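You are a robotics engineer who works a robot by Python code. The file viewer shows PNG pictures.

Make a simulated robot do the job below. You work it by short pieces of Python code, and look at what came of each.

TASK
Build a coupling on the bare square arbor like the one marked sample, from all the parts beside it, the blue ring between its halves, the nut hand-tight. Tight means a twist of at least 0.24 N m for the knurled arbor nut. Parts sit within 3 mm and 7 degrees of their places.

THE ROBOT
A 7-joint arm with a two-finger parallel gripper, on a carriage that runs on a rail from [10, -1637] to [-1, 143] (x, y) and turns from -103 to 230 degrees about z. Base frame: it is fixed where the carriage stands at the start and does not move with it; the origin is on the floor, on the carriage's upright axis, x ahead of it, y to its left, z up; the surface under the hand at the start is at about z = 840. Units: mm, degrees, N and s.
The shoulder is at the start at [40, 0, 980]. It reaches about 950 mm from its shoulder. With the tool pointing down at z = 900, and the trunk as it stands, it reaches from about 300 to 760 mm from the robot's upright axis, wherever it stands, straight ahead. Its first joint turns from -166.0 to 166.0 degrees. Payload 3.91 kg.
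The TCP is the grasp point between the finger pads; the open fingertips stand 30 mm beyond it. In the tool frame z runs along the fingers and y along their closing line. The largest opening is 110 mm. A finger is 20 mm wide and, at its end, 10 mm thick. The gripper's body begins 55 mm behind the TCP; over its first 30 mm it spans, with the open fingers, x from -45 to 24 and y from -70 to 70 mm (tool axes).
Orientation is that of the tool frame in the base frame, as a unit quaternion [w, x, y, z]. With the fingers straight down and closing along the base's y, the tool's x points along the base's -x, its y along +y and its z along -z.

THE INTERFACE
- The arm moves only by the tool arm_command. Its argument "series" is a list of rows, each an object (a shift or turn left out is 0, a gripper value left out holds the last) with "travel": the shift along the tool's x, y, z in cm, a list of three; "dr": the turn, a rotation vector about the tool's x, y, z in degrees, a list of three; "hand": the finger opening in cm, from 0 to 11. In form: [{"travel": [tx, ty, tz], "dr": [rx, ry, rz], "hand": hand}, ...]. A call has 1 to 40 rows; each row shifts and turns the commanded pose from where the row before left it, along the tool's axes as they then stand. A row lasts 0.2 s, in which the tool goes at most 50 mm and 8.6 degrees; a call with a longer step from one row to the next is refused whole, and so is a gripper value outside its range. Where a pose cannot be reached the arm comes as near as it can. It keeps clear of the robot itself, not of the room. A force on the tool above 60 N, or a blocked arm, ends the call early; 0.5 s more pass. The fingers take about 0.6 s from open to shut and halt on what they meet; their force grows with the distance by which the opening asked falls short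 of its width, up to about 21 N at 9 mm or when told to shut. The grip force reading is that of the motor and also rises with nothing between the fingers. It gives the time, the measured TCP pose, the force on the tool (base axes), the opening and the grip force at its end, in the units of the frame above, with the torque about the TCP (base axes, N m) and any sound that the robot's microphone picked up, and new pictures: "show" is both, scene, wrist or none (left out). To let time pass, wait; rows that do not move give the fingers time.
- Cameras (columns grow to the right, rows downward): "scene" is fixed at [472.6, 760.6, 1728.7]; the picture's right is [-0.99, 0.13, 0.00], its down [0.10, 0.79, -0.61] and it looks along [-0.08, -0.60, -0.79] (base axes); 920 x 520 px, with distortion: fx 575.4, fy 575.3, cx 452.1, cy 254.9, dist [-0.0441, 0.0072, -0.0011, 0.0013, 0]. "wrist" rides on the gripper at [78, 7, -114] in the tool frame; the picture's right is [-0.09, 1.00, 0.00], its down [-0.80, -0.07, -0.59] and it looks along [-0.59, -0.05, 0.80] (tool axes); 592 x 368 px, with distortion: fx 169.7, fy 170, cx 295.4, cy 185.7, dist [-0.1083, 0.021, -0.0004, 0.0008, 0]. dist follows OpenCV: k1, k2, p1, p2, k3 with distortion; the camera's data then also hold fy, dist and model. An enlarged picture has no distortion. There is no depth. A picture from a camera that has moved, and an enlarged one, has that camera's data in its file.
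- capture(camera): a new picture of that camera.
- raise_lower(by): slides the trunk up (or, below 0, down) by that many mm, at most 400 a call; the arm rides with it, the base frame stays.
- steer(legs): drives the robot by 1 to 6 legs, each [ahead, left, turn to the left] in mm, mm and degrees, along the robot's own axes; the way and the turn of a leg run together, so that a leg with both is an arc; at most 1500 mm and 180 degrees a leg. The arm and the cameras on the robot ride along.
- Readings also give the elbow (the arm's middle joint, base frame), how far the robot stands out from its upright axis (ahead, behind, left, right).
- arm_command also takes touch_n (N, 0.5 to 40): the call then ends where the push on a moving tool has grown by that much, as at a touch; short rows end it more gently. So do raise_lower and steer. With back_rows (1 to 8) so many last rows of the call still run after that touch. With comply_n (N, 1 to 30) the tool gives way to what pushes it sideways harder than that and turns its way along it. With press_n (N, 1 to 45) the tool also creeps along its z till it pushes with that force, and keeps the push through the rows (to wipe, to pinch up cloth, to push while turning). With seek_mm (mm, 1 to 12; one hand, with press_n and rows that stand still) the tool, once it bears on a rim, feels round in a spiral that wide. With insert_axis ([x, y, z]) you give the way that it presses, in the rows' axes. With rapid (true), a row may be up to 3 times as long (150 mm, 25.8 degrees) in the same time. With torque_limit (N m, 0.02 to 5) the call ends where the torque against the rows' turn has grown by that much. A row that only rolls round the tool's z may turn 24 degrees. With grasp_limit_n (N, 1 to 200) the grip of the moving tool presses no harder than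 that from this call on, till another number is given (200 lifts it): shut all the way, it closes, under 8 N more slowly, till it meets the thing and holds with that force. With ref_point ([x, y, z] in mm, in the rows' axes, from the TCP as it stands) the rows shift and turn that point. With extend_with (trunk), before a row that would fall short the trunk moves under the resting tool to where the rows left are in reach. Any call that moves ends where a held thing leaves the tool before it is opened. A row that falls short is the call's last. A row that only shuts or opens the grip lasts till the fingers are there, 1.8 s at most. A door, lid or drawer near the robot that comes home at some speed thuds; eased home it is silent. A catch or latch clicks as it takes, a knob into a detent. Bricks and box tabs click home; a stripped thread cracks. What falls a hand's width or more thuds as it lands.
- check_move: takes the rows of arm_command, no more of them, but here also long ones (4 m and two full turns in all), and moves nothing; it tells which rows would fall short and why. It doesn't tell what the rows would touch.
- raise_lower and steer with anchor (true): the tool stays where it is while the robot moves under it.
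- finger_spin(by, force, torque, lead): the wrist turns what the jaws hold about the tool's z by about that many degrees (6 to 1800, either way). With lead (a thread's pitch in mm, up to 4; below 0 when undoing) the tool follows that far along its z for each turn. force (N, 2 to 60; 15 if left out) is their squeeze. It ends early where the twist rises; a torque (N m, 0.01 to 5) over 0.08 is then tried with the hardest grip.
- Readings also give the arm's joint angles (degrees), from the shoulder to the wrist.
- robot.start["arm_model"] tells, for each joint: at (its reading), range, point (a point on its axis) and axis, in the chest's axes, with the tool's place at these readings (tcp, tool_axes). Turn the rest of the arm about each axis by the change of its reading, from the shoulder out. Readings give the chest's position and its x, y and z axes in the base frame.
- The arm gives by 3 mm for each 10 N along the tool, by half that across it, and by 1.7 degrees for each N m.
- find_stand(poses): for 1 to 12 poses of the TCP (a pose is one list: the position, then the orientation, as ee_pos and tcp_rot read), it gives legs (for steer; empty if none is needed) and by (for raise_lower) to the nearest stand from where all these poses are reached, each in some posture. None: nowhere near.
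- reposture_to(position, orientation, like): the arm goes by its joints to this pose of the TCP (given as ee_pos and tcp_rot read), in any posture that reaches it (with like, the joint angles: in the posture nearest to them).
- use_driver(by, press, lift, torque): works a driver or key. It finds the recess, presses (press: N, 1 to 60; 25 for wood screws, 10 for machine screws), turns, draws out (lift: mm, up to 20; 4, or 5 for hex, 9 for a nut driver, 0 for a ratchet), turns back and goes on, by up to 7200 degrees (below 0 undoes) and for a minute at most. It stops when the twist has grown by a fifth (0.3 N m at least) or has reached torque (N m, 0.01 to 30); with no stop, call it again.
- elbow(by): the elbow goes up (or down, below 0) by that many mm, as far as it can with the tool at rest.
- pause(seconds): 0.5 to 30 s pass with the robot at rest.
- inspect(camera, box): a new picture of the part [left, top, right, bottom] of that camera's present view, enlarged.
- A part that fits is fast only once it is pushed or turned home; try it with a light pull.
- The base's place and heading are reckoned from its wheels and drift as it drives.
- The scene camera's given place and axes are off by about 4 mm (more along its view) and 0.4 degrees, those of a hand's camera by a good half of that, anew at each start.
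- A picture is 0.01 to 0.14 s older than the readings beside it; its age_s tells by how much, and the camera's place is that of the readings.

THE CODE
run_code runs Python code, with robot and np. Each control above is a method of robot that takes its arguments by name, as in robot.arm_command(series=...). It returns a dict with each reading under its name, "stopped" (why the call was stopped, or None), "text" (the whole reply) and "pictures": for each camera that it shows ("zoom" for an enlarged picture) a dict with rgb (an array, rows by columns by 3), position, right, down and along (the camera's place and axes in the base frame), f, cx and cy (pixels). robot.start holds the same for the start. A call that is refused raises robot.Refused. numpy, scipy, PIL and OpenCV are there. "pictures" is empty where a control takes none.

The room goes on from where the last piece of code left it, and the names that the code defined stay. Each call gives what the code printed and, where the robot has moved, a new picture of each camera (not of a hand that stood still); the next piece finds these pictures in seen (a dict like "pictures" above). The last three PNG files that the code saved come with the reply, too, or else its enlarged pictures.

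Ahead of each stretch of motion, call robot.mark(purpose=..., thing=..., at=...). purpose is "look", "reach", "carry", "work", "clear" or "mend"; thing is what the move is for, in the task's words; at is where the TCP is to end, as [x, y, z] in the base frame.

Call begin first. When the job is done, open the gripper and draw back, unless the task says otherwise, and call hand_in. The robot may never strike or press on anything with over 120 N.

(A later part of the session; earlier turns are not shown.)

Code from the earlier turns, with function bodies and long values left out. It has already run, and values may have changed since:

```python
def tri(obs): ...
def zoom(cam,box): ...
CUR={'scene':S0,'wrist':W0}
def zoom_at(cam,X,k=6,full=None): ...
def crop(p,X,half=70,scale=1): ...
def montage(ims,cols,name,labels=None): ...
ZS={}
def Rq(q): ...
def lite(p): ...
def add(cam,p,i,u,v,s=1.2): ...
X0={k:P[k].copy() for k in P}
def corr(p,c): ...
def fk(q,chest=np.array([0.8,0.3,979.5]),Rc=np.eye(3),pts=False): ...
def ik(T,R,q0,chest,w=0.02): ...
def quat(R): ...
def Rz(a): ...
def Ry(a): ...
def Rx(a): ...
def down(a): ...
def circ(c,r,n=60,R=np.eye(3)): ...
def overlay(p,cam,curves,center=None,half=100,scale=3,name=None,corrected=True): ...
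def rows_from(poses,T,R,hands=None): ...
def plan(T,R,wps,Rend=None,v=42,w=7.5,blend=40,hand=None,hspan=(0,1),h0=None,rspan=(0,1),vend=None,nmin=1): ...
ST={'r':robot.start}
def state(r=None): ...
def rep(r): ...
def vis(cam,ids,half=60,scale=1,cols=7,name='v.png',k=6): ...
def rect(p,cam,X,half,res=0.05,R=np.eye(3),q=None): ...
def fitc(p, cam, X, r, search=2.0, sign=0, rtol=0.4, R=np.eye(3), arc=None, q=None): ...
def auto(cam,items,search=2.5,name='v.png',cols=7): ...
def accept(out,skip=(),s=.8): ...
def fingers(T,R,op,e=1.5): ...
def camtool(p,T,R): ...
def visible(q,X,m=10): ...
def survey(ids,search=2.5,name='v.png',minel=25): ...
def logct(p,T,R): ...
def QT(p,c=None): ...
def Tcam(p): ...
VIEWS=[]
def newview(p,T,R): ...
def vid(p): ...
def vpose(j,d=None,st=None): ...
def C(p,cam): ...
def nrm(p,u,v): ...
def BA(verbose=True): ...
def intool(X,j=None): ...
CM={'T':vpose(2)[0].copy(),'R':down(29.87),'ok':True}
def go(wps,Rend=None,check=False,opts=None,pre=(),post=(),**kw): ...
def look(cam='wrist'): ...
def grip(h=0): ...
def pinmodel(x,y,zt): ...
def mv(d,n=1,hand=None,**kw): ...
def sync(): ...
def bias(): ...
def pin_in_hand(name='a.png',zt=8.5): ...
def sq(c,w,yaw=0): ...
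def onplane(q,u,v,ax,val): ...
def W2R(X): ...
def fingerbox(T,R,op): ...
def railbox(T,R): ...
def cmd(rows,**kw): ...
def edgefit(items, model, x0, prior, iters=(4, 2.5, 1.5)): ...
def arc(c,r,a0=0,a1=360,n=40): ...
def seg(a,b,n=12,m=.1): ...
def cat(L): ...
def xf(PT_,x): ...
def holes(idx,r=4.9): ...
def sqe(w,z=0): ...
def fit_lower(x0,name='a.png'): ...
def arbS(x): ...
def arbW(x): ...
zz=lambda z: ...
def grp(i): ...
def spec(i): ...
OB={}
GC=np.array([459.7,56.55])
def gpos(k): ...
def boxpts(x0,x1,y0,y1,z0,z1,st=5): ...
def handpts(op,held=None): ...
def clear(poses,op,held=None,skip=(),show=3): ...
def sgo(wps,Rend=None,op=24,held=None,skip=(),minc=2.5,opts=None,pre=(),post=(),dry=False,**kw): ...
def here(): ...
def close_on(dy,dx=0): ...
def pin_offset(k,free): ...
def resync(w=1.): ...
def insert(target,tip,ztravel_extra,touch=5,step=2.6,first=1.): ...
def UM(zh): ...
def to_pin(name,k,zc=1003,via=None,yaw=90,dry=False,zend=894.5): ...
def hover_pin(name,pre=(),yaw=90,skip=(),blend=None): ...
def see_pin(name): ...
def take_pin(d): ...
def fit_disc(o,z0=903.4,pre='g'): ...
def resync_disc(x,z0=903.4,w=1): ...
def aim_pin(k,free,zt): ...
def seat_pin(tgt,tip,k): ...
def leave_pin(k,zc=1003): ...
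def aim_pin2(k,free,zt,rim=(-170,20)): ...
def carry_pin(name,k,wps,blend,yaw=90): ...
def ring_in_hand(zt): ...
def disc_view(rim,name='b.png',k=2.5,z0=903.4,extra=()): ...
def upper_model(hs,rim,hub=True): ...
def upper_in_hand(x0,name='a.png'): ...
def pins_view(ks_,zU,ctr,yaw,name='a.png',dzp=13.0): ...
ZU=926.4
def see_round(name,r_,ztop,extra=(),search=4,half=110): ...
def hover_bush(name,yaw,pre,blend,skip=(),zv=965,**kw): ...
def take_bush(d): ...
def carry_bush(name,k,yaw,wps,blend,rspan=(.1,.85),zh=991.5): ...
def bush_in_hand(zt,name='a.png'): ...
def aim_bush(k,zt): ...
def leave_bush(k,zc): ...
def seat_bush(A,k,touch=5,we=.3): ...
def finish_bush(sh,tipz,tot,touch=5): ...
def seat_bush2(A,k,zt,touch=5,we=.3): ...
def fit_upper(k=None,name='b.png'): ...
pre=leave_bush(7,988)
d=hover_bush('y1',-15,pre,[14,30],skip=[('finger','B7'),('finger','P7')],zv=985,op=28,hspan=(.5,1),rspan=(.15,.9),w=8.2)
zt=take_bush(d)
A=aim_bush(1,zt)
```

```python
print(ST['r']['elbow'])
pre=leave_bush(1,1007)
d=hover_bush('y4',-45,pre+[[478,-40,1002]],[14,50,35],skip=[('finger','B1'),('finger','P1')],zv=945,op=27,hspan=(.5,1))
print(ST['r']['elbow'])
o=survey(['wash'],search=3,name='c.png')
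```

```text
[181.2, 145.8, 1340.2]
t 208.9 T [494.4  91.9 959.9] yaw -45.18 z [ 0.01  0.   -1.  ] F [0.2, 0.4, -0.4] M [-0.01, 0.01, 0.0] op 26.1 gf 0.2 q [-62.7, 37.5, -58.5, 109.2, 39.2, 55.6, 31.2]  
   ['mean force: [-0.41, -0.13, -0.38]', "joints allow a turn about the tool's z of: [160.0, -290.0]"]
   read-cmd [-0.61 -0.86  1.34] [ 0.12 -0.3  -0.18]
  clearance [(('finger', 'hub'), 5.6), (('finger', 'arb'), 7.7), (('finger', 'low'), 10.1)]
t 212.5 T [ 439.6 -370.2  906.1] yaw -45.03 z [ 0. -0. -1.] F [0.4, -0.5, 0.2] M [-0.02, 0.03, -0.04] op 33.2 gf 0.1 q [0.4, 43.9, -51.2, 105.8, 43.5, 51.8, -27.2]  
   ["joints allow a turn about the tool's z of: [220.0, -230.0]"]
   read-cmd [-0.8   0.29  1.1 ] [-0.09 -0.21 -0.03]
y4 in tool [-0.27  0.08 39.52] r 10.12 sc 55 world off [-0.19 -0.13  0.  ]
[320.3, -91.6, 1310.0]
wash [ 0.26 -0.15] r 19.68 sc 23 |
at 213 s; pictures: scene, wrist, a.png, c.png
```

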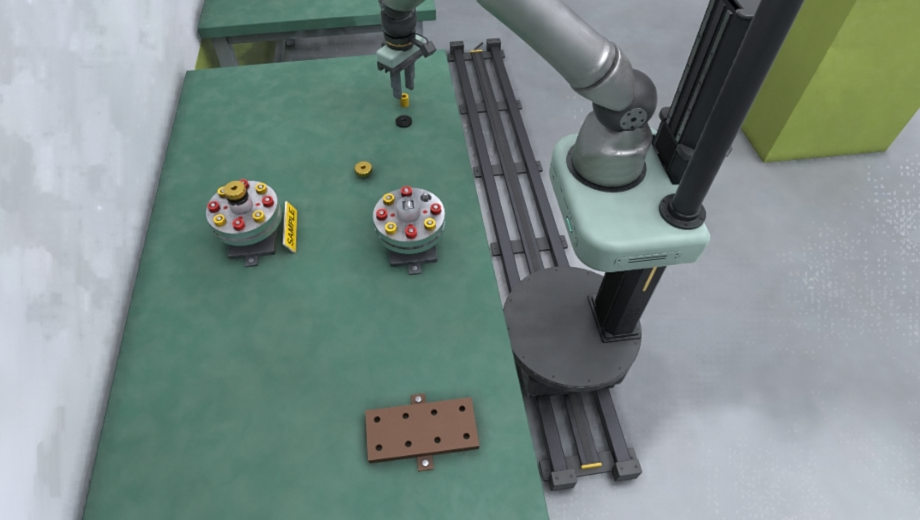

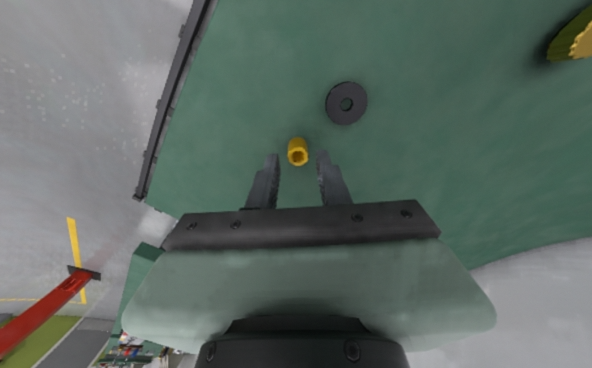

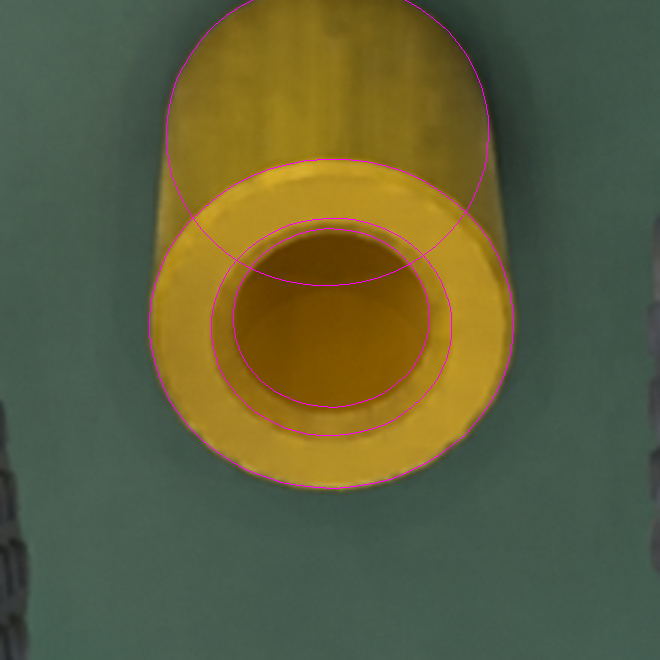

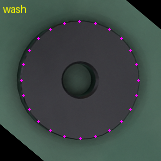

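```python
X0['wash']=o[0][3];zWs=o[0][1]
zt=take_bush(d)
carry_bush('y4',5,-45,[940,[426,-40,1002]],[30,40])
A=aim_bush(5,zt)
if np.hypot(*(A['d'][:2]-A['tip'][:2]))<4.5: seat_bush2(A,5,zt)
w=X0['wash'];cv=[circ(w,19.8),circ(w,5.4),circ(w-[0,0,5],19.8),circ(w-[0,0,5],5.4)]
a=overlay(zWs,'wrist',cv,center=w,half=135,scale=2);b=overlay(ZS['wash'],'scene',cv,center=w,half=67,scale=4);montage([a,b],2,'c.png')
```

```text
t 213.7 T [ 440.2 -370.4  888.9] yaw -45.03 z [ 0. -0. -1.] F [-0.2, -0.8, -0.4] M [-0.02, 0.02, 0.0] op 19.3 gf 20.8 q [1.5, 45.4, -49.5, 106.0, 44.8, 50.1, -28.0]  
   ['mean force: [-0.07, 0.03, 0.43]', "joints allow a turn about the tool's z of: [220.0, -230.0]"]
   read-cmd [-0.47  0.08  2.22] [-0.19 -0.17 -0.03]
  zt 22.7
  clearance [(('held', 'P5'), 3.9), (('finger', 'hub'), 13.9), (('held', 'low'), 17.0)]
t 216.9 T [422.5  22.8 991.9] yaw -45.03 z [ 0. -0. -1.] F [0.4, -0.3, 0.7] M [0.01, -0.01, -0.02] op 19.3 gf 21.3 q [-73.0, 25.2, -71.7, 123.7, 30.6, 51.9, 28.3]  
   ["joints allow a turn about the tool's z of: [180.0, -220.0]"]
   read-cmd [-2.07  1.89  0.4 ] [-0.19 -0.17 -0.03]
  bush top [-0.54 -0.33 22.74] 10.14 bottom [-0.23 -0.06 48.34]
  upper [ 0.71 -0.62] dz 0.10 yaw 0.37 e 0.13 n 161
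  hole in tool [-2.67 -0.07 65.02] tip [-0.38 -0.19 48.74] actual-cmd [-1.68  1.81 -0.09]
  shift [-1.54  0.15] gap 16.3
t 218.4 T [426.4  19.6 979.6] yaw -45.03 z [ 0. -0. -1.] F [-0.1, -0.3, -1.3] M [0.02, 0.0, -0.02] op 19.3 gf 21.0 q [-70.0, 26.5, -69.1, 124.2, 32.5, 50.3, 26.4]  
   ["joints allow a turn about the tool's z of: [180.0, -220.0]"]
   read-cmd [ 1.64 -1.41  2.16] [-0.19 -0.17 -0.03]
  upper [-0.25  0.4 ] dz 0.35 yaw 0.40 e 0.13 n 135
  shift [ 1.44 -0.12] gap 2.8 e [ 0.94 -0.78  0.46]
t 220.4 T [424.7  19.7 959.9] yaw -45.03 z [ 0. -0. -1.] F [0.3, 0.0, 0.4] M [0.01, 0.03, 0.0] op 19.3 gf 21.5 q [-67.7, 27.9, -66.1, 125.5, 34.9, 47.9, 24.5]  
   ["joints allow a turn about the tool's z of: [180.0, -230.0]"]
   read-cmd [ 0.57 -1.85  0.29] [-0.19 -0.17 -0.03]
  bush bottom at 911.1 (seat 911)
at 220 s; pictures: scene, wrist, a.png, b.png, c.png
```

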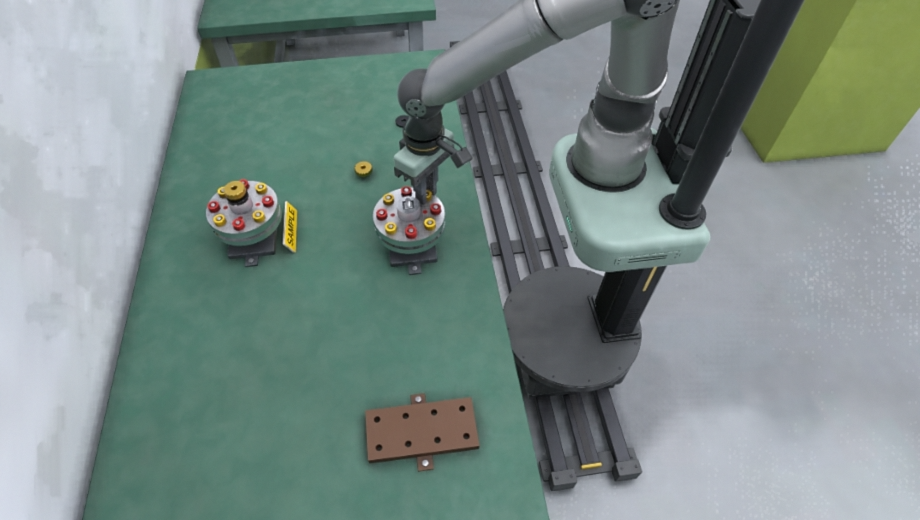

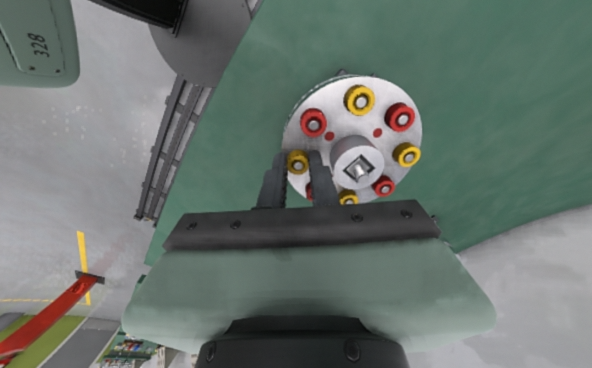

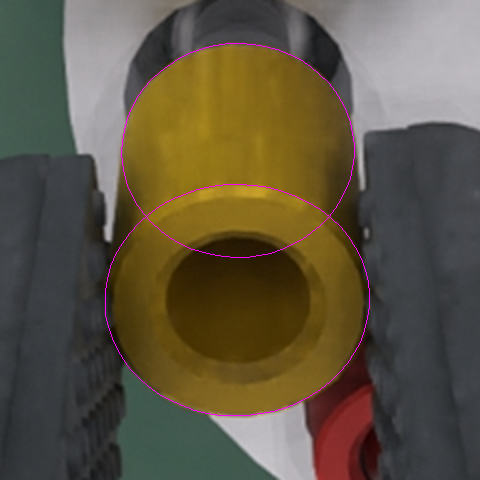

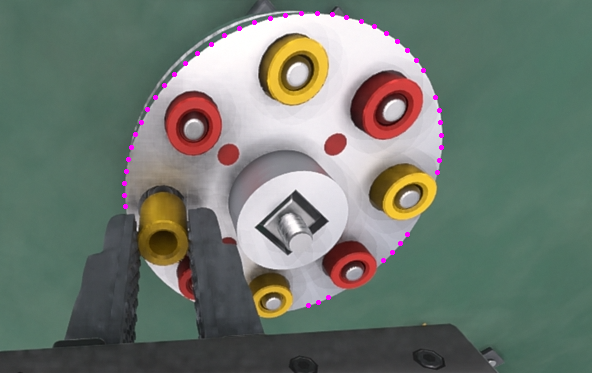

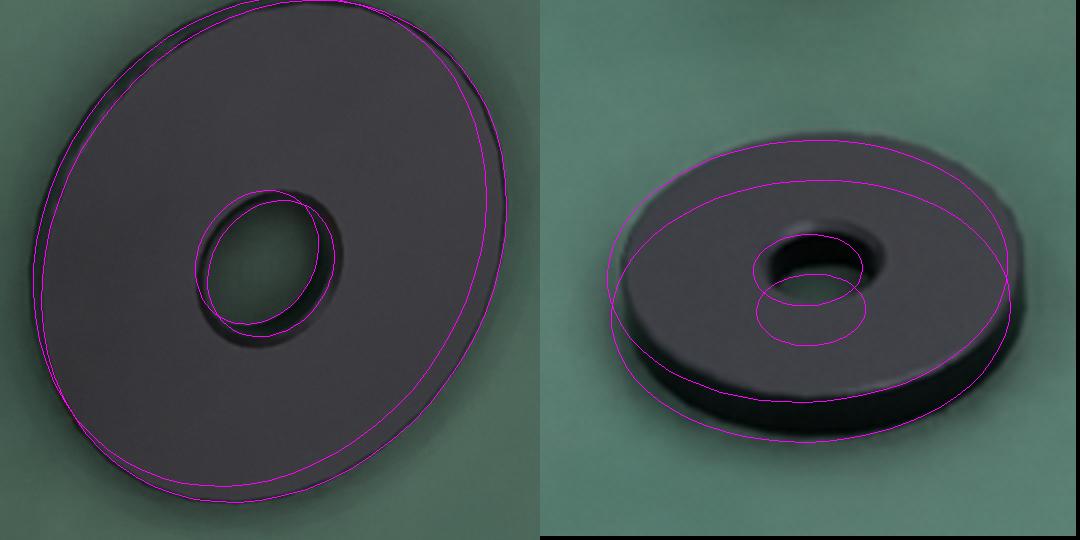

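```python
pre=leave_bush(5,988)
p=X0['wash'];robot.mark(purpose='reach',thing='washer',at=[float(p[0]),float(p[1]),870.5])
sgo(pre+[[p[0],p[1],930],[p[0],p[1],888]],down(0),skip=('wash',('finger','B5'),('finger','P5')),blend=[14,30],v=42,hand=52,hspan=(.35,1),op=27,rspan=(.2,.85),minc=3)
d=see_round('wash',19.9,844.7,[(6.1,0),(5.3,-.8),(19.9,-5)],half=140);v=VIEWS[-1];print(v['Tc'],v['Te'],ST['r']['elbow'])
```

```text
t 221.0 T [424.6  19.7 959.9] yaw -45.03 z [ 0. -0. -1.] F [-0.3, -0.6, 0.4] M [-0.01, -0.01, -0.03] op 25.9 gf 0.0 q [-67.7, 27.9, -66.1, 125.5, 34.9, 47.9, 24.5]  
   ['mean force: [-0.09, 0.12, 0.59]', "joints allow a turn about the tool's z of: [180.0, -230.0]"]
   read-cmd [ 0.47 -1.85  0.29] [-0.19 -0.17 -0.03]
  clearance [(('finger', 'hub'), 4.9), (('finger', 'low'), 11.2), (('finger', 'P6'), 14.2)]
t 223.9 T [ 445.4 -309.2  891.1] yaw -0.34 z [-0.  0. -1.] F [0.8, -0.7, -0.5] M [-0.05, -0.01, 0.02] op 51.9 gf 0.0 q [-1.5, 38.5, -42.4, 111.9, 37.1, 44.3, -62.2]  
   ["joints allow a turn about the tool's z of: [260.0, -190.0]"]
   read-cmd [-1.84 -2.75  3.1 ] [ 0.23  0.11 -0.34]
wash in tool [-0.51  1.92 44.81] r 19.87 sc 17 world off [-0.3   0.72  0.  ]
[ 445.89 -308.86  890.96] [ 445.4 -309.2  891.1] [300.3, -80.9, 1331.9]
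at 224 s; pictures: scene, wrist, a.png
```

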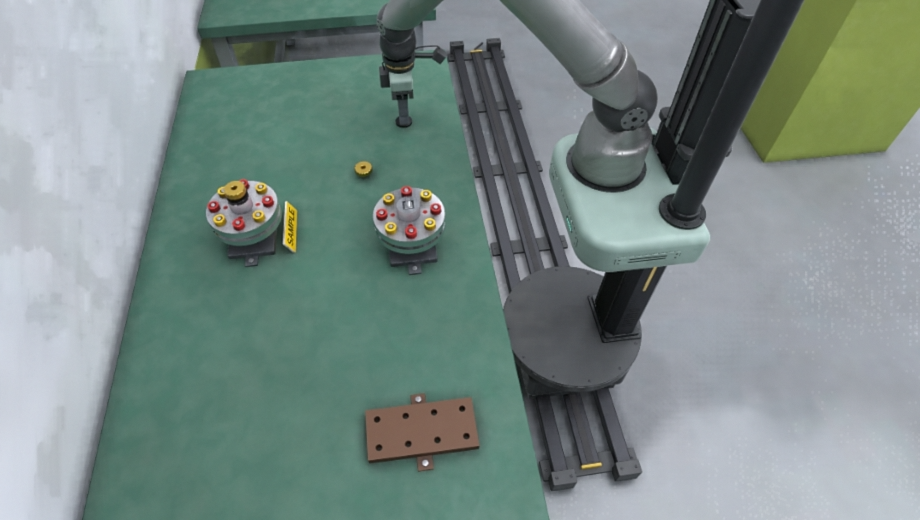

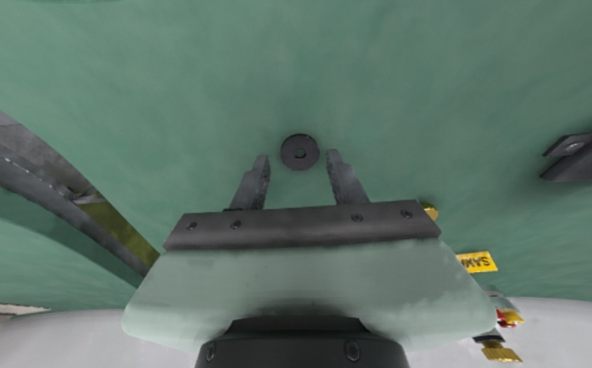

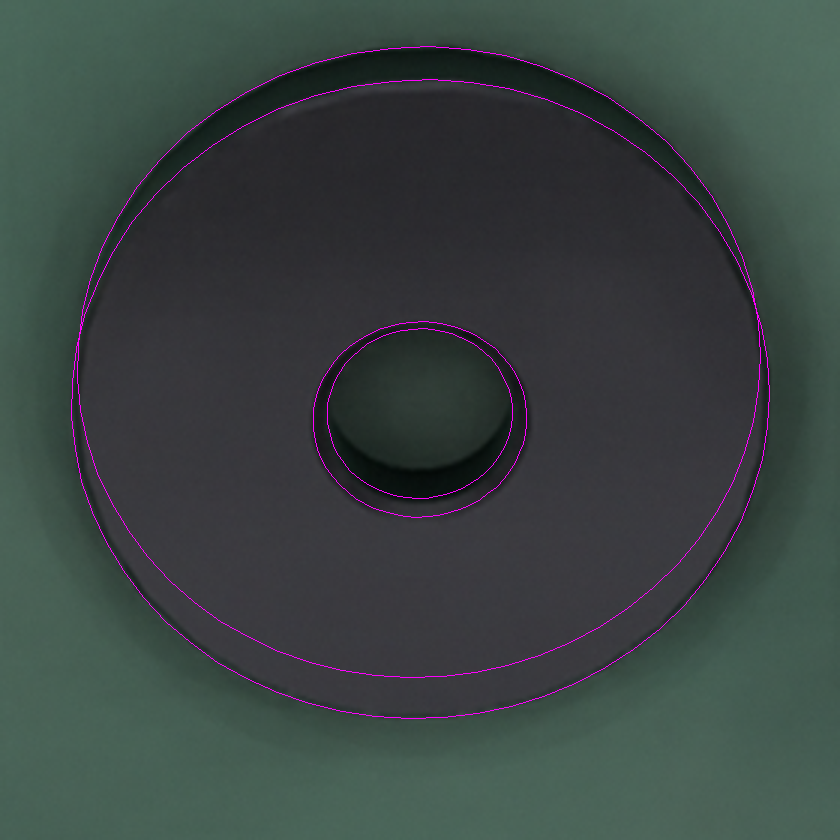

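```python
CM['T']=CM['T']+[-.7,-1.2,1.5]
r=cmd([{'travel':[-.04,.15,.8]},{'travel':[0,0,.65]}])
r=cmd([{'travel':[0,0,.18]}]*3+[{}],touch_n=3)
look();v=VIEWS[-1];print(v['Tc'],v['Te'])
d=see_round('wash',19.9,844.7,[(6.1,0),(5.3,-.8),(19.9,-5)],half=160)
```

```text
t 224.8 T [ 445.9 -306.7  875.4] yaw -0.34 z [-0.  0. -1.] F [0.1, 0.1, -0.1] M [-0.01, 0.01, -0.01] op 51.9 gf 0.0 q [-0.6, 39.9, -40.8, 112.2, 38.5, 42.5, -62.9]  
   ["joints allow a turn about the tool's z of: [260.0, -190.0]"]
   read-cmd [-1.04 -0.55  0.4 ] [ 0.23  0.11 -0.34]
t 225.7 T [ 447.2 -304.5  871.4] yaw -0.34 z [-0.  0. -1.] F [-0.5, 0.4, 0.4] M [-0.05, 0.0, 0.01] op 52.3 gf 0.1 q [-0.3, 40.3, -40.2, 112.4, 38.9, 41.8, -63.2]  
   ["joints allow a turn about the tool's z of: [260.0, -190.0]"]
   read-cmd [0.26 1.65 1.8 ] [ 0.11  0.11 -0.34]
[ 445.92 -304.15  870.21] [ 447.2 -304.5  871.4]
wash in tool [ 0.21 -1.8  25.44] r 19.78 sc 16 world off [-0.79 -0.53  0.  ]
at 226 s; pictures: scene, wrist, a.png
```

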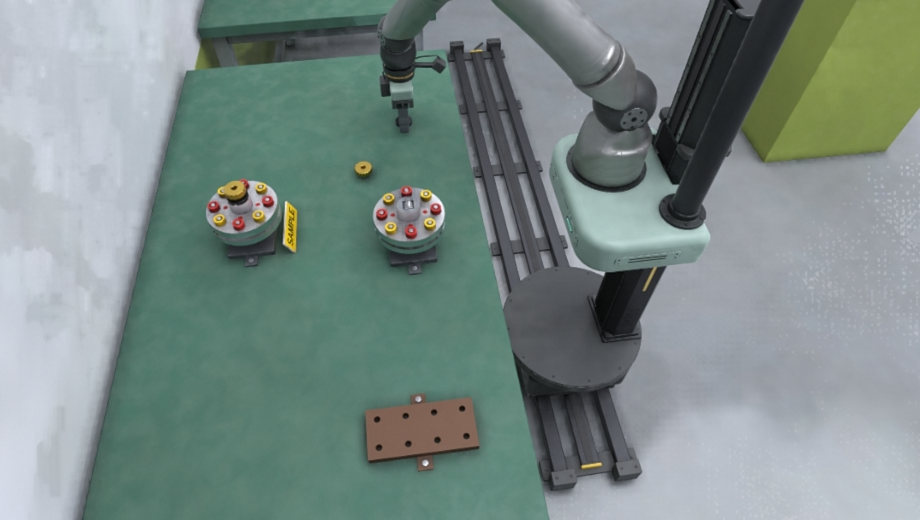

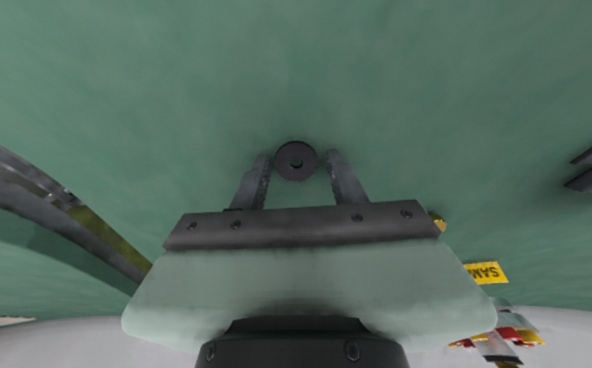

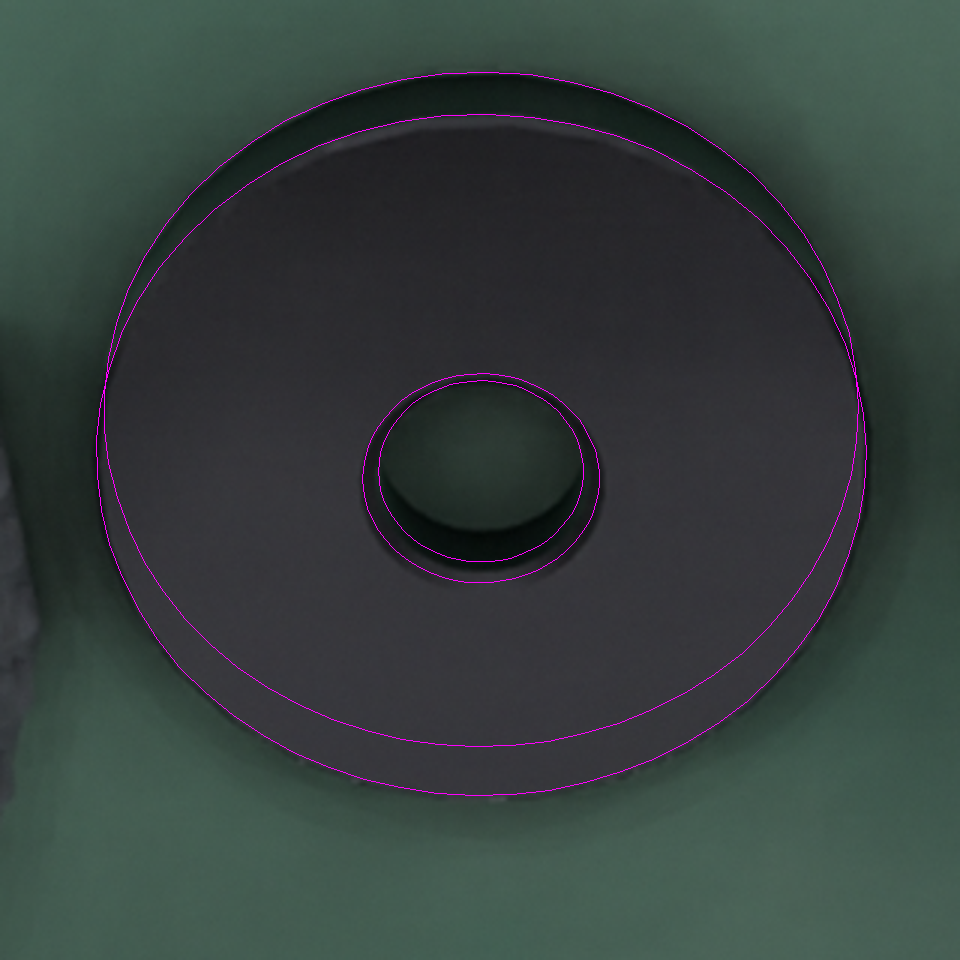

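```python
r=grip(0);OB.pop('wash');T=here()
def wash_in_hand(zt=26.):
    z=zoom_at('wrist',np.array([0,0,zt]),full=QT(look()),k=5);q=QT(z)
    m=cat([arc([0,0,0],6.1,90,270,30),arc([0,0,0],19.75,120,240,40),arc([0,0,4.8],19.9,-50,50,40),arc([0,0,.8],5.3,-70,70,20)])
    x,e=edgefit([q],lambda x:[xf(m,x)],np.r_[0,0,zt,0,0,0],[3,3,.3,.5,.5,.01],iters=(6,4,2,1.2));print('washer in tool',x,round(e,2))
    overlay(q,'wrist',[p[None] for p in xf(m,x)[0][::2]],scale=2,corrected=False,name='a.png');return x
xw=wash_in_hand()
WH=[(20,26),(20,31),(12,31),(5,31)]
ST_=np.r_[X0['arb'][:2],0]-down(0)@[xw[0],xw[1],0];print(X0['arb'])
robot.mark(purpose='carry',thing='washer',at=[float(ST_[0]),float(ST_[1]),982.])
sgo([[T[0],T[1],925],[457,-30,1010],[ST_[0],ST_[1],1010],[ST_[0],ST_[1],1001]],down(0),op=40,held=WH,blend=[30,45,8],v=42,post=[{}],minc=3)
xw=wash_in_hand()
OB_hub=OB['hub']
def fit_rim(zr=6):
    qf=C(look(),'wrist');z=zoom_at('wrist',np.r_[GC,ZU],full=qf,k=2.6);T,R=vpose(len(VIEWS)-1);a0=np.degrees(np.arctan2(R[1,0],R[0,0]))
    m=cat([arc([0,0,0],66.05,a0-115,a0+115,200)])
    x,e=edgefit([C(z,'wrist')],lambda x:[xf(m,x)],np.r_[GC,ZU,0,0,.4],[3,3,.6,.01,.01,.01],iters=(6,4,2,1.2));print('  upper',x[:2]-GC,'dz %.2f e %.2f'%(x[2]-ZU,e))
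    overlay(z,'wrist',[p[None] for p in xf(m,x)[0][::3]]+[circ(np.r_[x[:2],x[2]+24],20.8)],scale=2,name='b.png')
    stud=np.r_[x[:2],x[2]+39.5];e=VIEWS[-1]['T']-np.r_[x[:2]-GC,x[2]-ZU]-CM['T'];print('  stud in tool',intool(stud),'e',e);return intool(stud),e
sd_,e=fit_rim()
look('scene');zs=zoom_at('scene',np.r_[GC,965],full=C(CUR['scene'],'scene'));overlay(zs,'scene',[],center=np.r_[GC,965],half=110,scale=4,name='c.png');
```

```text
t 226.5 T [ 447.3 -305.2  869.3] yaw -0.34 z [-0.  0. -1.] F [-0.2, -0.6, 2.8] M [-0.09, 0.05, 0.01] op 38.9 gf 20.7 q [-0.3, 40.3, -40.2, 112.4, 38.9, 41.7, -63.2]  
   ['mean force: [-0.14, -0.11, 2.22]', "joints allow a turn about the tool's z of: [260.0, -190.0]"]
   read-cmd [ 0.36  0.95 -0.3 ] [-0.    0.11 -0.34]
washer in tool [ 0.01 -0.26 25.88  0.05 -2.45  0.  ] 0.42
[459.44  56.24 965.75]
  clearance [(('held', 'arb'), 4.0), (('finger', 'arb'), 13.5), (('held', 'hub'), 19.5)]
t 229.6 T [ 460.6   56.9 1002.2] yaw -0.34 z [-0.  0. -1.] F [-0.1, 1.0, -0.4] M [-0.02, 0.02, 0.0] op 38.9 gf 20.9 q [-59.0, 22.3, -51.8, 114.9, 22.0, 53.0, -3.9]  
   ["joints allow a turn about the tool's z of: [210.0, -190.0]"]
   read-cmd [0.86 0.75 1.2 ] [ 0.11  0.11 -0.34]
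washer in tool [ 0.83 -0.22 23.83 -0.13  0.06 -0.  ] 0.27
  upper [ 0.04 -1.28] dz 0.39 e 0.15
  stud in tool [-0.11 -2.27 35.14] e [0.16 2.29 0.04]
at 230 s; pictures: scene, wrist, a.png, b.png, c.png
```

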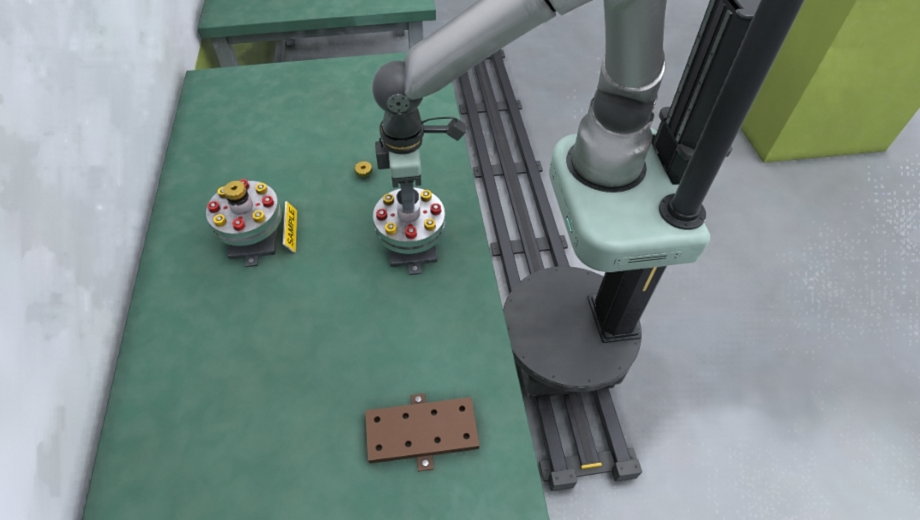

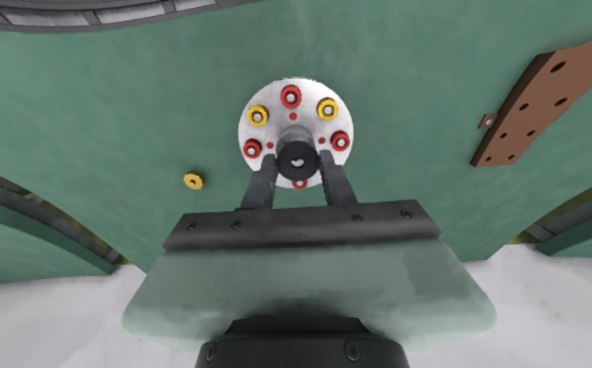

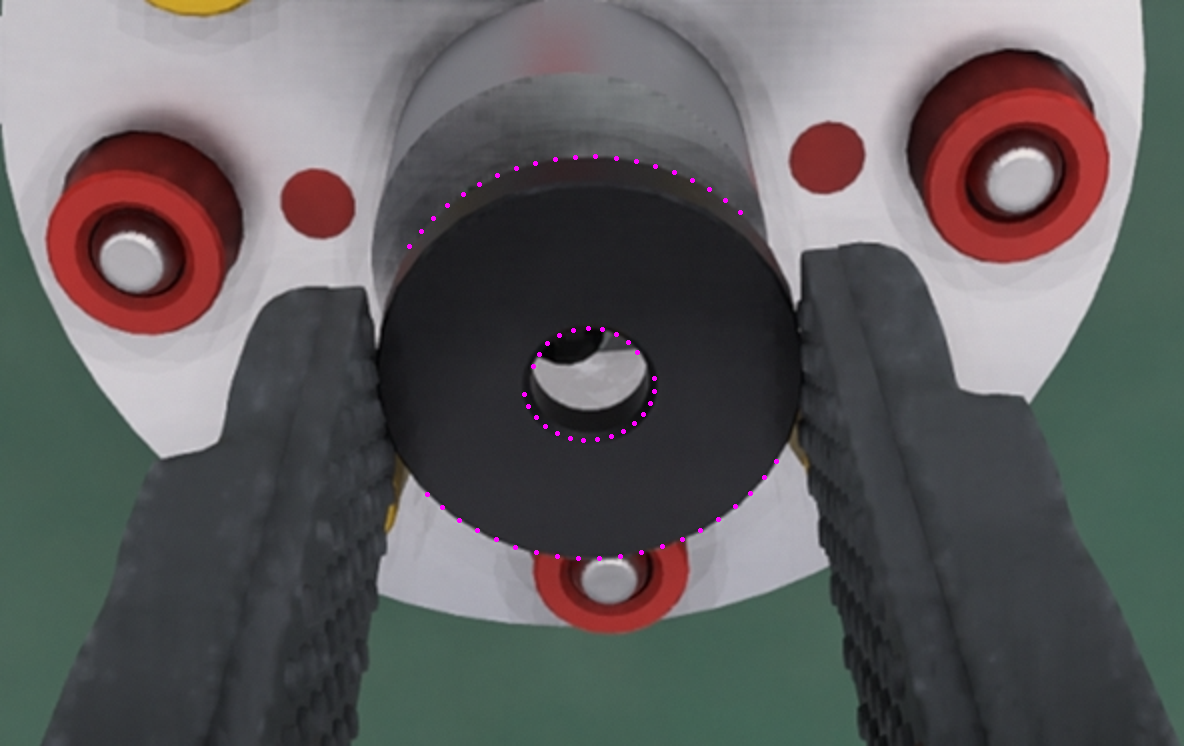

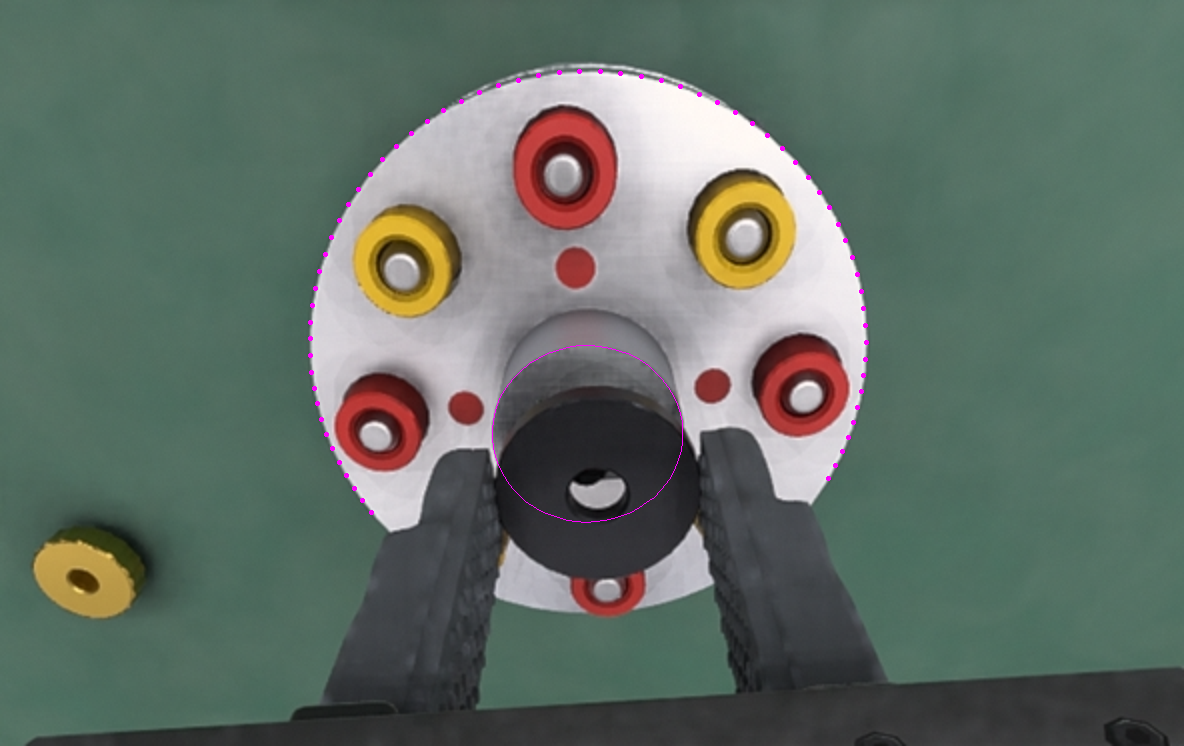

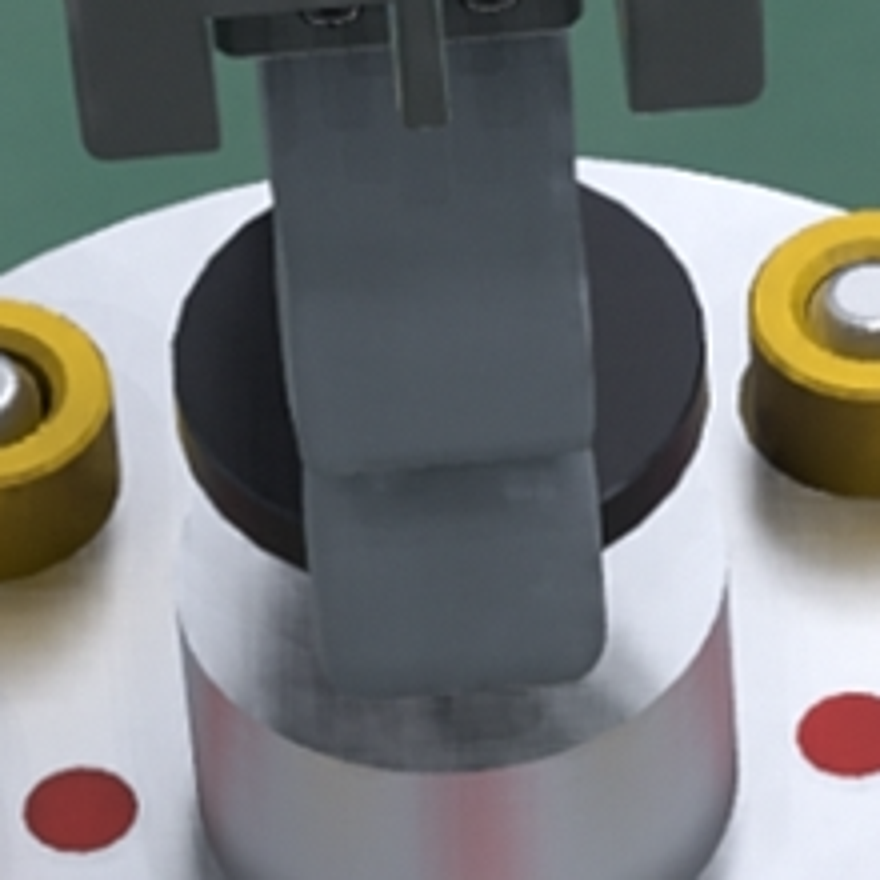

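```python
tipw=np.array([.4,-.22,29.8]);CM['T']=CM['T']+.6*e
sh=sd_[:2]-tipw[:2]+.3*(CM['R'].T@e)[:2]
r=cmd([{'travel':[sh[0]/10,sh[1]/10,.15]},{'travel':[0,0,.17]},{}],touch_n=4)
sd_,e=fit_rim();CM['T']=CM['T']+.5*e
sh=sd_[:2]-tipw[:2];gap=sd_[2]-tipw[2];print(sh,gap)
if np.hypot(*sh)<2.5:
    tot=gap+14.3
    r=cmd([{'travel':[sh[0]/10*.9,sh[1]/10*.9,.05]}]+[{'travel':[0,0,.15]}]*3+[{'travel':[0,0,(tot-6.8)/30]}]*3+[{'travel':[0,0,.18]},{}],touch_n=4)
xw=wash_in_hand(24.7);print(VIEWS[-1]['Tc'])
```

```text
t 230.4 T [461.7  56.5 998. ] yaw -0.34 z [-0.  0. -1.] F [0.3, 0.3, -1.1] M [-0.01, -0.01, -0.03] op 38.9 gf 20.9 q [-58.3, 22.9, -51.4, 115.0, 22.6, 52.5, -4.6]  
   ["joints allow a turn about the tool's z of: [210.0, -190.0]"]
   read-cmd [1.31 0.34 0.17] [ 0.    0.11 -0.34]
  upper [-0.79 -0.5 ] dz 0.98 e 0.16
  stud in tool [ 1.6  -0.71 30.61] e [ 1.22  0.73 -1.31]
[ 1.2  -0.49] 0.8145944188445178
t 232.4 T [460.5  56.6 981.9] yaw -0.34 z [-0.  0. -1.] F [-0.1, -0.1, 1.6] M [-0.03, -0.04, -0.02] op 38.9 gf 20.3 q [-57.1, 24.0, -50.1, 116.4, 23.9, 50.2, -5.8]  
   ["joints allow a turn about the tool's z of: [210.0, -190.0]"]
   read-cmd [ 0.57  0.52 -0.16] [ 0.    0.11 -0.34]
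washer in tool [ 1.6   0.47 22.83  3.45  0.05 -0.  ] 0.35
[458.44  55.04 981.08]
at 232 s; pictures: scene, wrist, b.png, a.png
```

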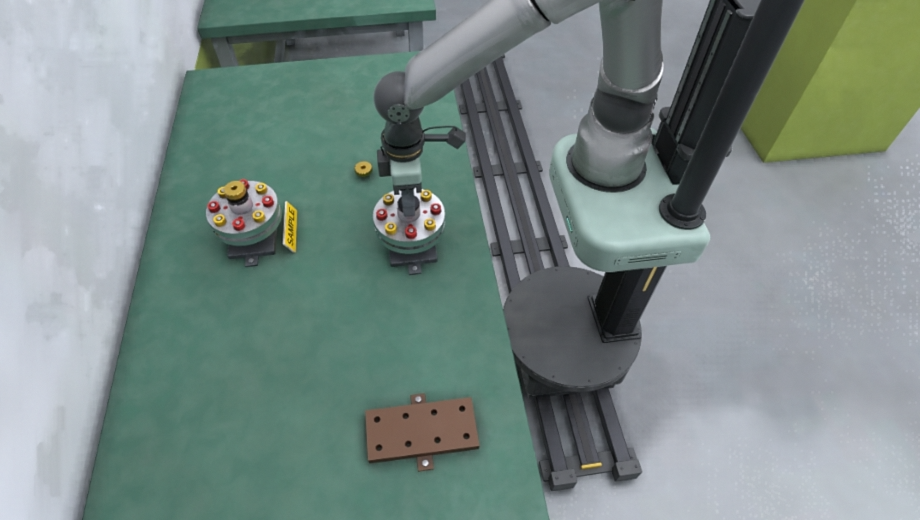

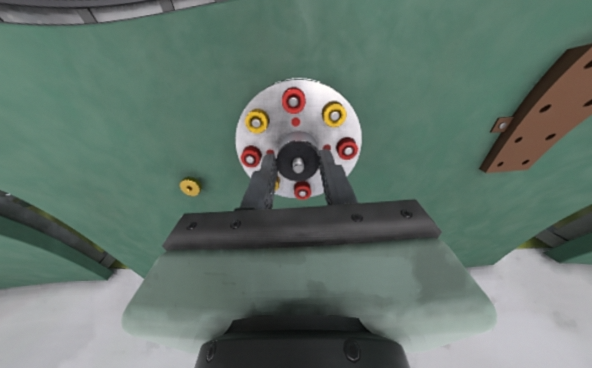

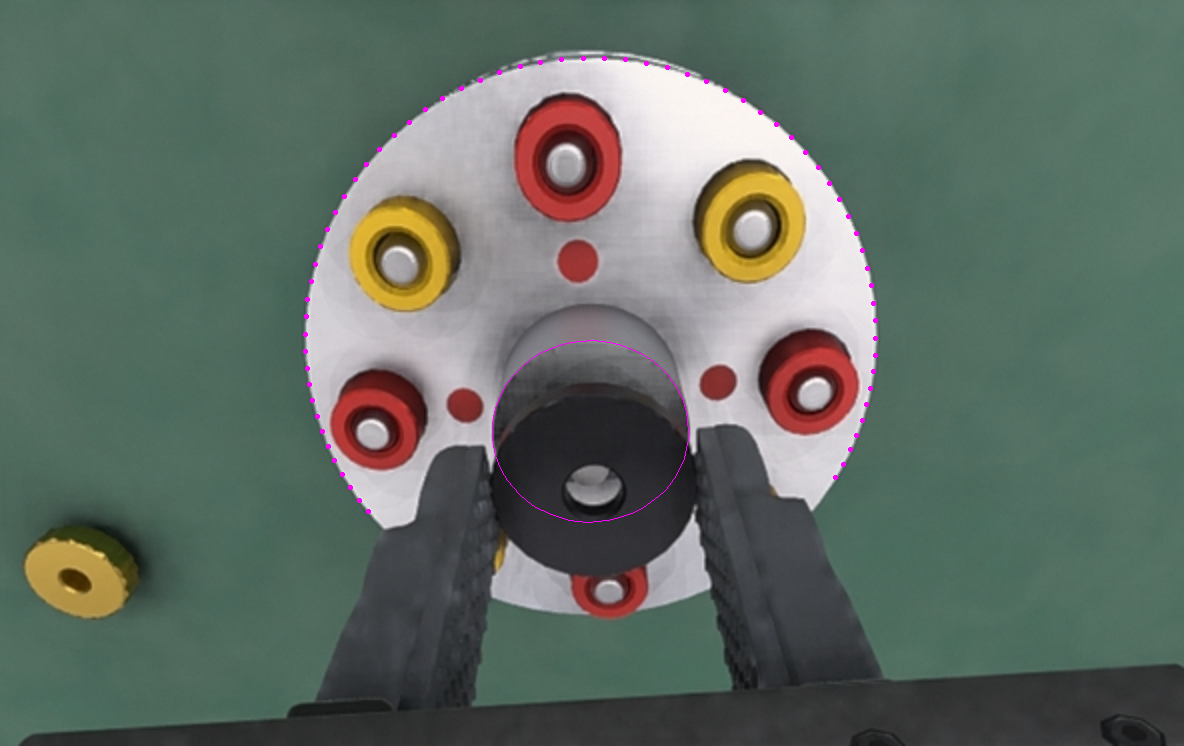

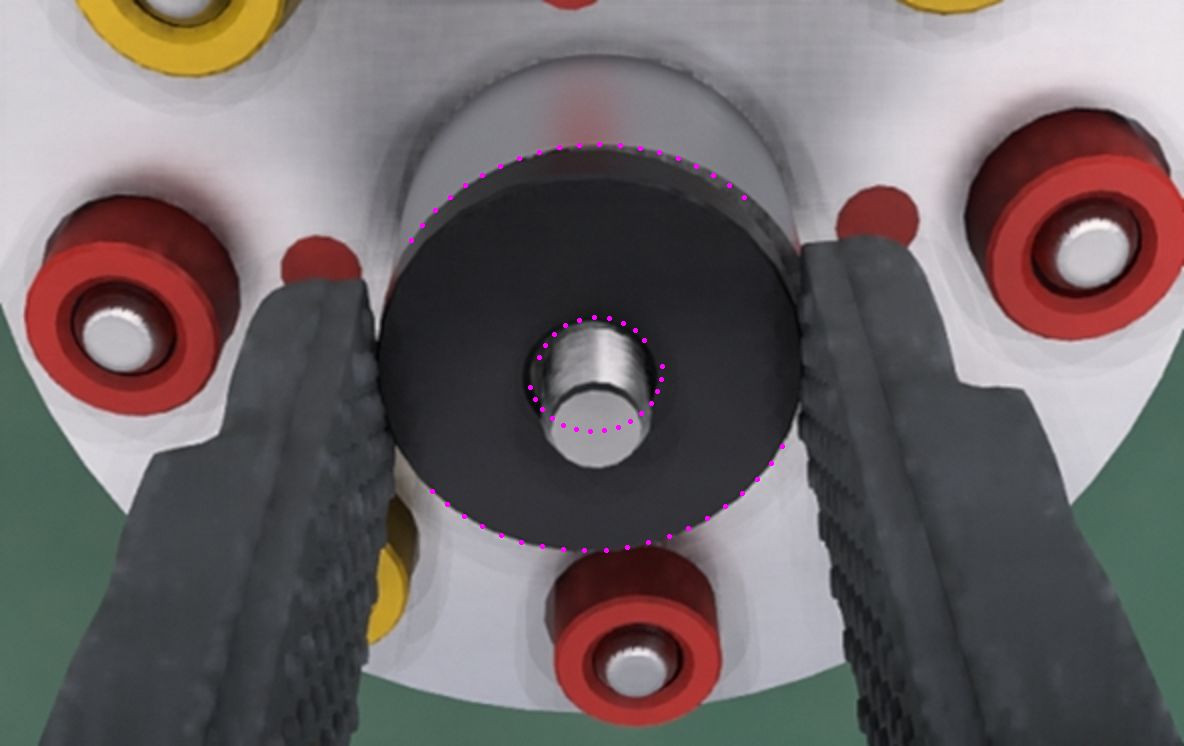

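```python
T=here();robot.mark(purpose='clear',thing='washer',at=[float(T[0]),float(T[1]),1005.]);grip(50)
OB['washer']=(*GC,20,955.6);OB['nut']=(*X0['nut'][:2],19,858)
p=X0['nut'];robot.mark(purpose='reach',thing='knurled arbor nut',at=[float(p[0]),float(p[1]),876.])
sgo([[T[0],T[1],1008],[495,-30,1003],[p[0],p[1],945],[p[0],p[1],893]],down(0),skip=('nut',),blend=[12,40,30],v=42,op=50,minc=3,post=[{}])
def see_nut(zt=857.8,name='a.png'):
    look();q=C(CUR['wrist'],'wrist');t=X0['nut'].copy();t[2]=zt;z=zoom_at('wrist',t,full=q)
    c,rr,sc=fitc(z,'wrist',t,17.8,search=3,sign=0,rtol=.6);c1,r1,s1=fitc(z,'wrist',c,6.0,search=1,sign=0,rtol=.4)
    overlay(z,'wrist',[circ(c,rr),circ(c1,r1),circ(c-[0,0,10],18.7)],center=c,half=160,scale=3,name=name)
    print('nut',intool(c),round(rr,2),intool(c1),round(r1,2),'world off',c-t);return intool(c),intool(c1)
dn,dn1=see_nut();v=VIEWS[-1];print(v['Tc'],v['Te'])
```

```text
t 233.2 T [460.5  56.5 981.8] yaw -0.34 z [-0.  0. -1.] F [-0.1, 0.0, 0.2] M [0.01, 0.03, -0.01] op 49.7 gf 0.0 q [-57.2, 23.9, -50.1, 116.4, 23.9, 50.2, -5.8]  
   ['mean force: [0.11, -0.12, 0.59]', "joints allow a turn about the tool's z of: [210.0, -190.0]"]
   read-cmd [ 0.57  0.42 -0.26] [ 0.    0.11 -0.34]
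  clearance [(('finger', 'washer'), 6.7), (('finger', 'arb'), 10.0), (('finger', 'hub'), 10.3)]
t 235.6 T [ 543.3 -152.7  892.6] yaw -0.34 z [-0.  0. -1.] F [-0.6, 0.0, -0.2] M [0.01, 0.03, 0.0] op 49.7 gf 0.0 q [-20.4, 41.9, -41.4, 104.6, 36.7, 47.8, -39.1]  
   ["joints allow a turn about the tool's z of: [230.0, -210.0]"]
   read-cmd [-1.65 -2.9  -0.4 ] [ 0.11  0.11 -0.34]
nut [-2.59  3.22 34.83] 17.73 [-2.62  3.22 34.83] 6.19 world off [1.81 1.87 0.  ]
[ 543.47 -152.41  892.02] [ 543.3 -152.7  892.6]
at 236 s; pictures: scene, wrist, a.png
```

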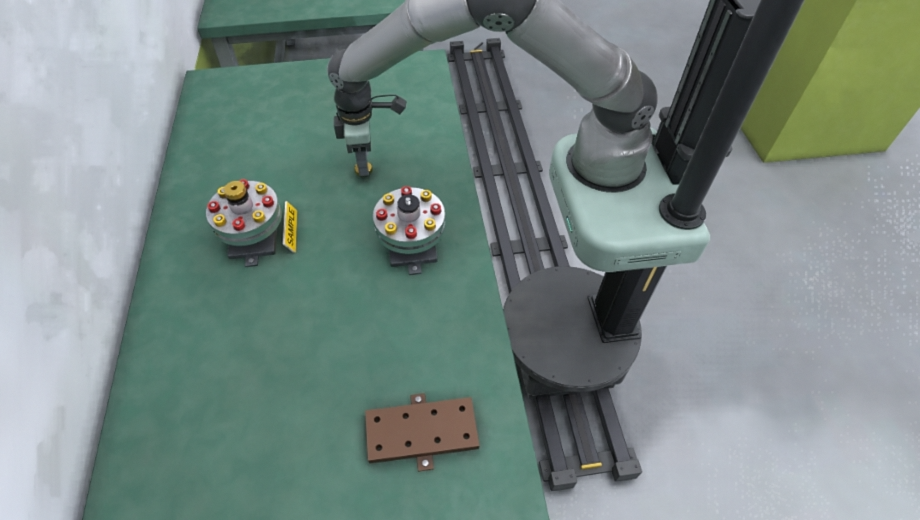

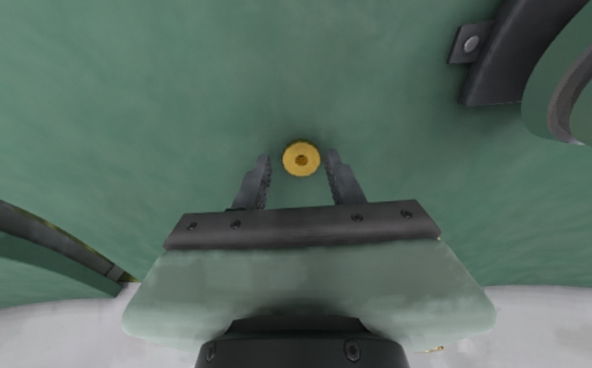

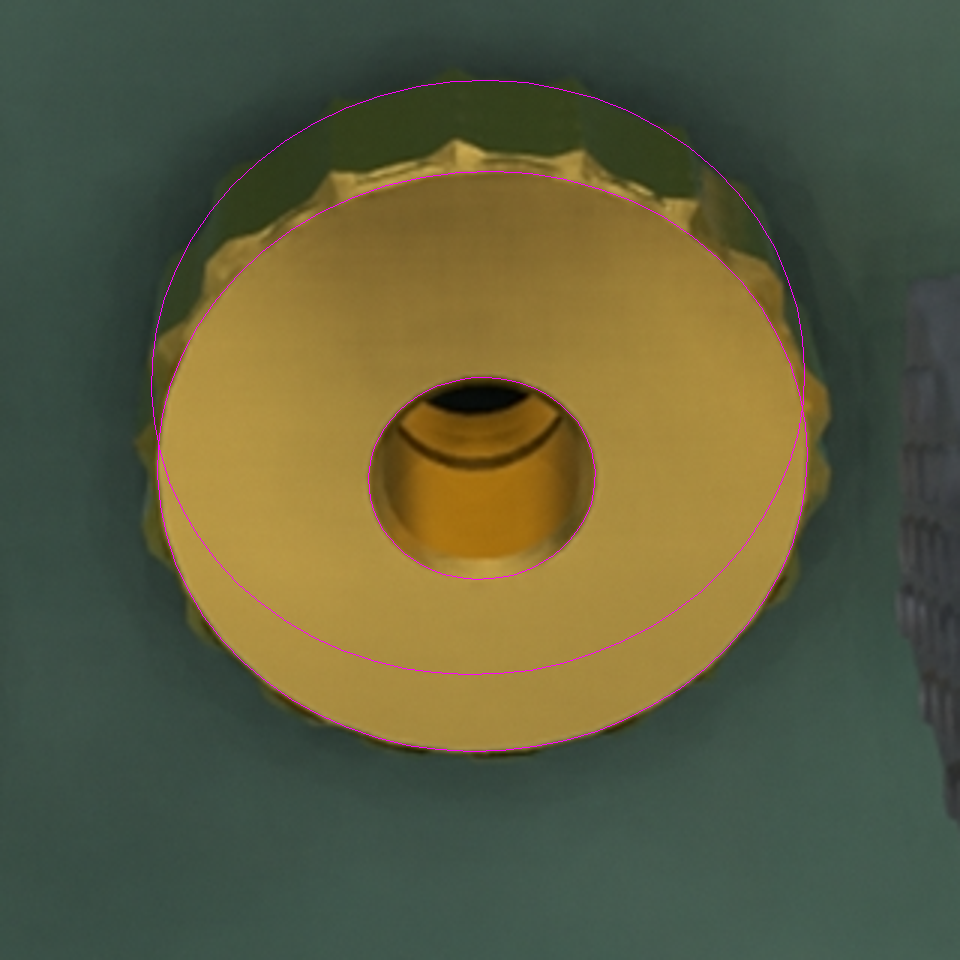

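```python
print(CM, OB.keys())
print(see_nut(34.8))
```

```text
{'T': array([ 544.95, -149.8 ,  893.  ]), 'R': array([[-1., -0.,  0.],
       [ 0.,  1., -0.],
       [ 0.,  0., -1.]]), 'ok': True} dict_keys(['arb', 'low', 'P3', 'P5', 'nut', 'sam', 'P4', 'P1', 'samhub', 'sign0', 'sign1', 'sign2', 'sign3', 'sign4', 'sign5', 'sign6', 'sign7', 'P2', 'P0', 'P7', 'P6', 'hub', 'B2', 'B0', 'B6', 'B4', 'B3', 'B7', 'B1', 'B5', 'washer'])
nut [ -2.71   4.14 857.83] 16.79 [ -1.78   4.75 857.83] 6.59 world off [1.66 3.   0.  ]
(array([ -2.71,   4.14, 857.83]), array([ -1.78,   4.75, 857.83]))
at 236 s; pictures: a.png
```

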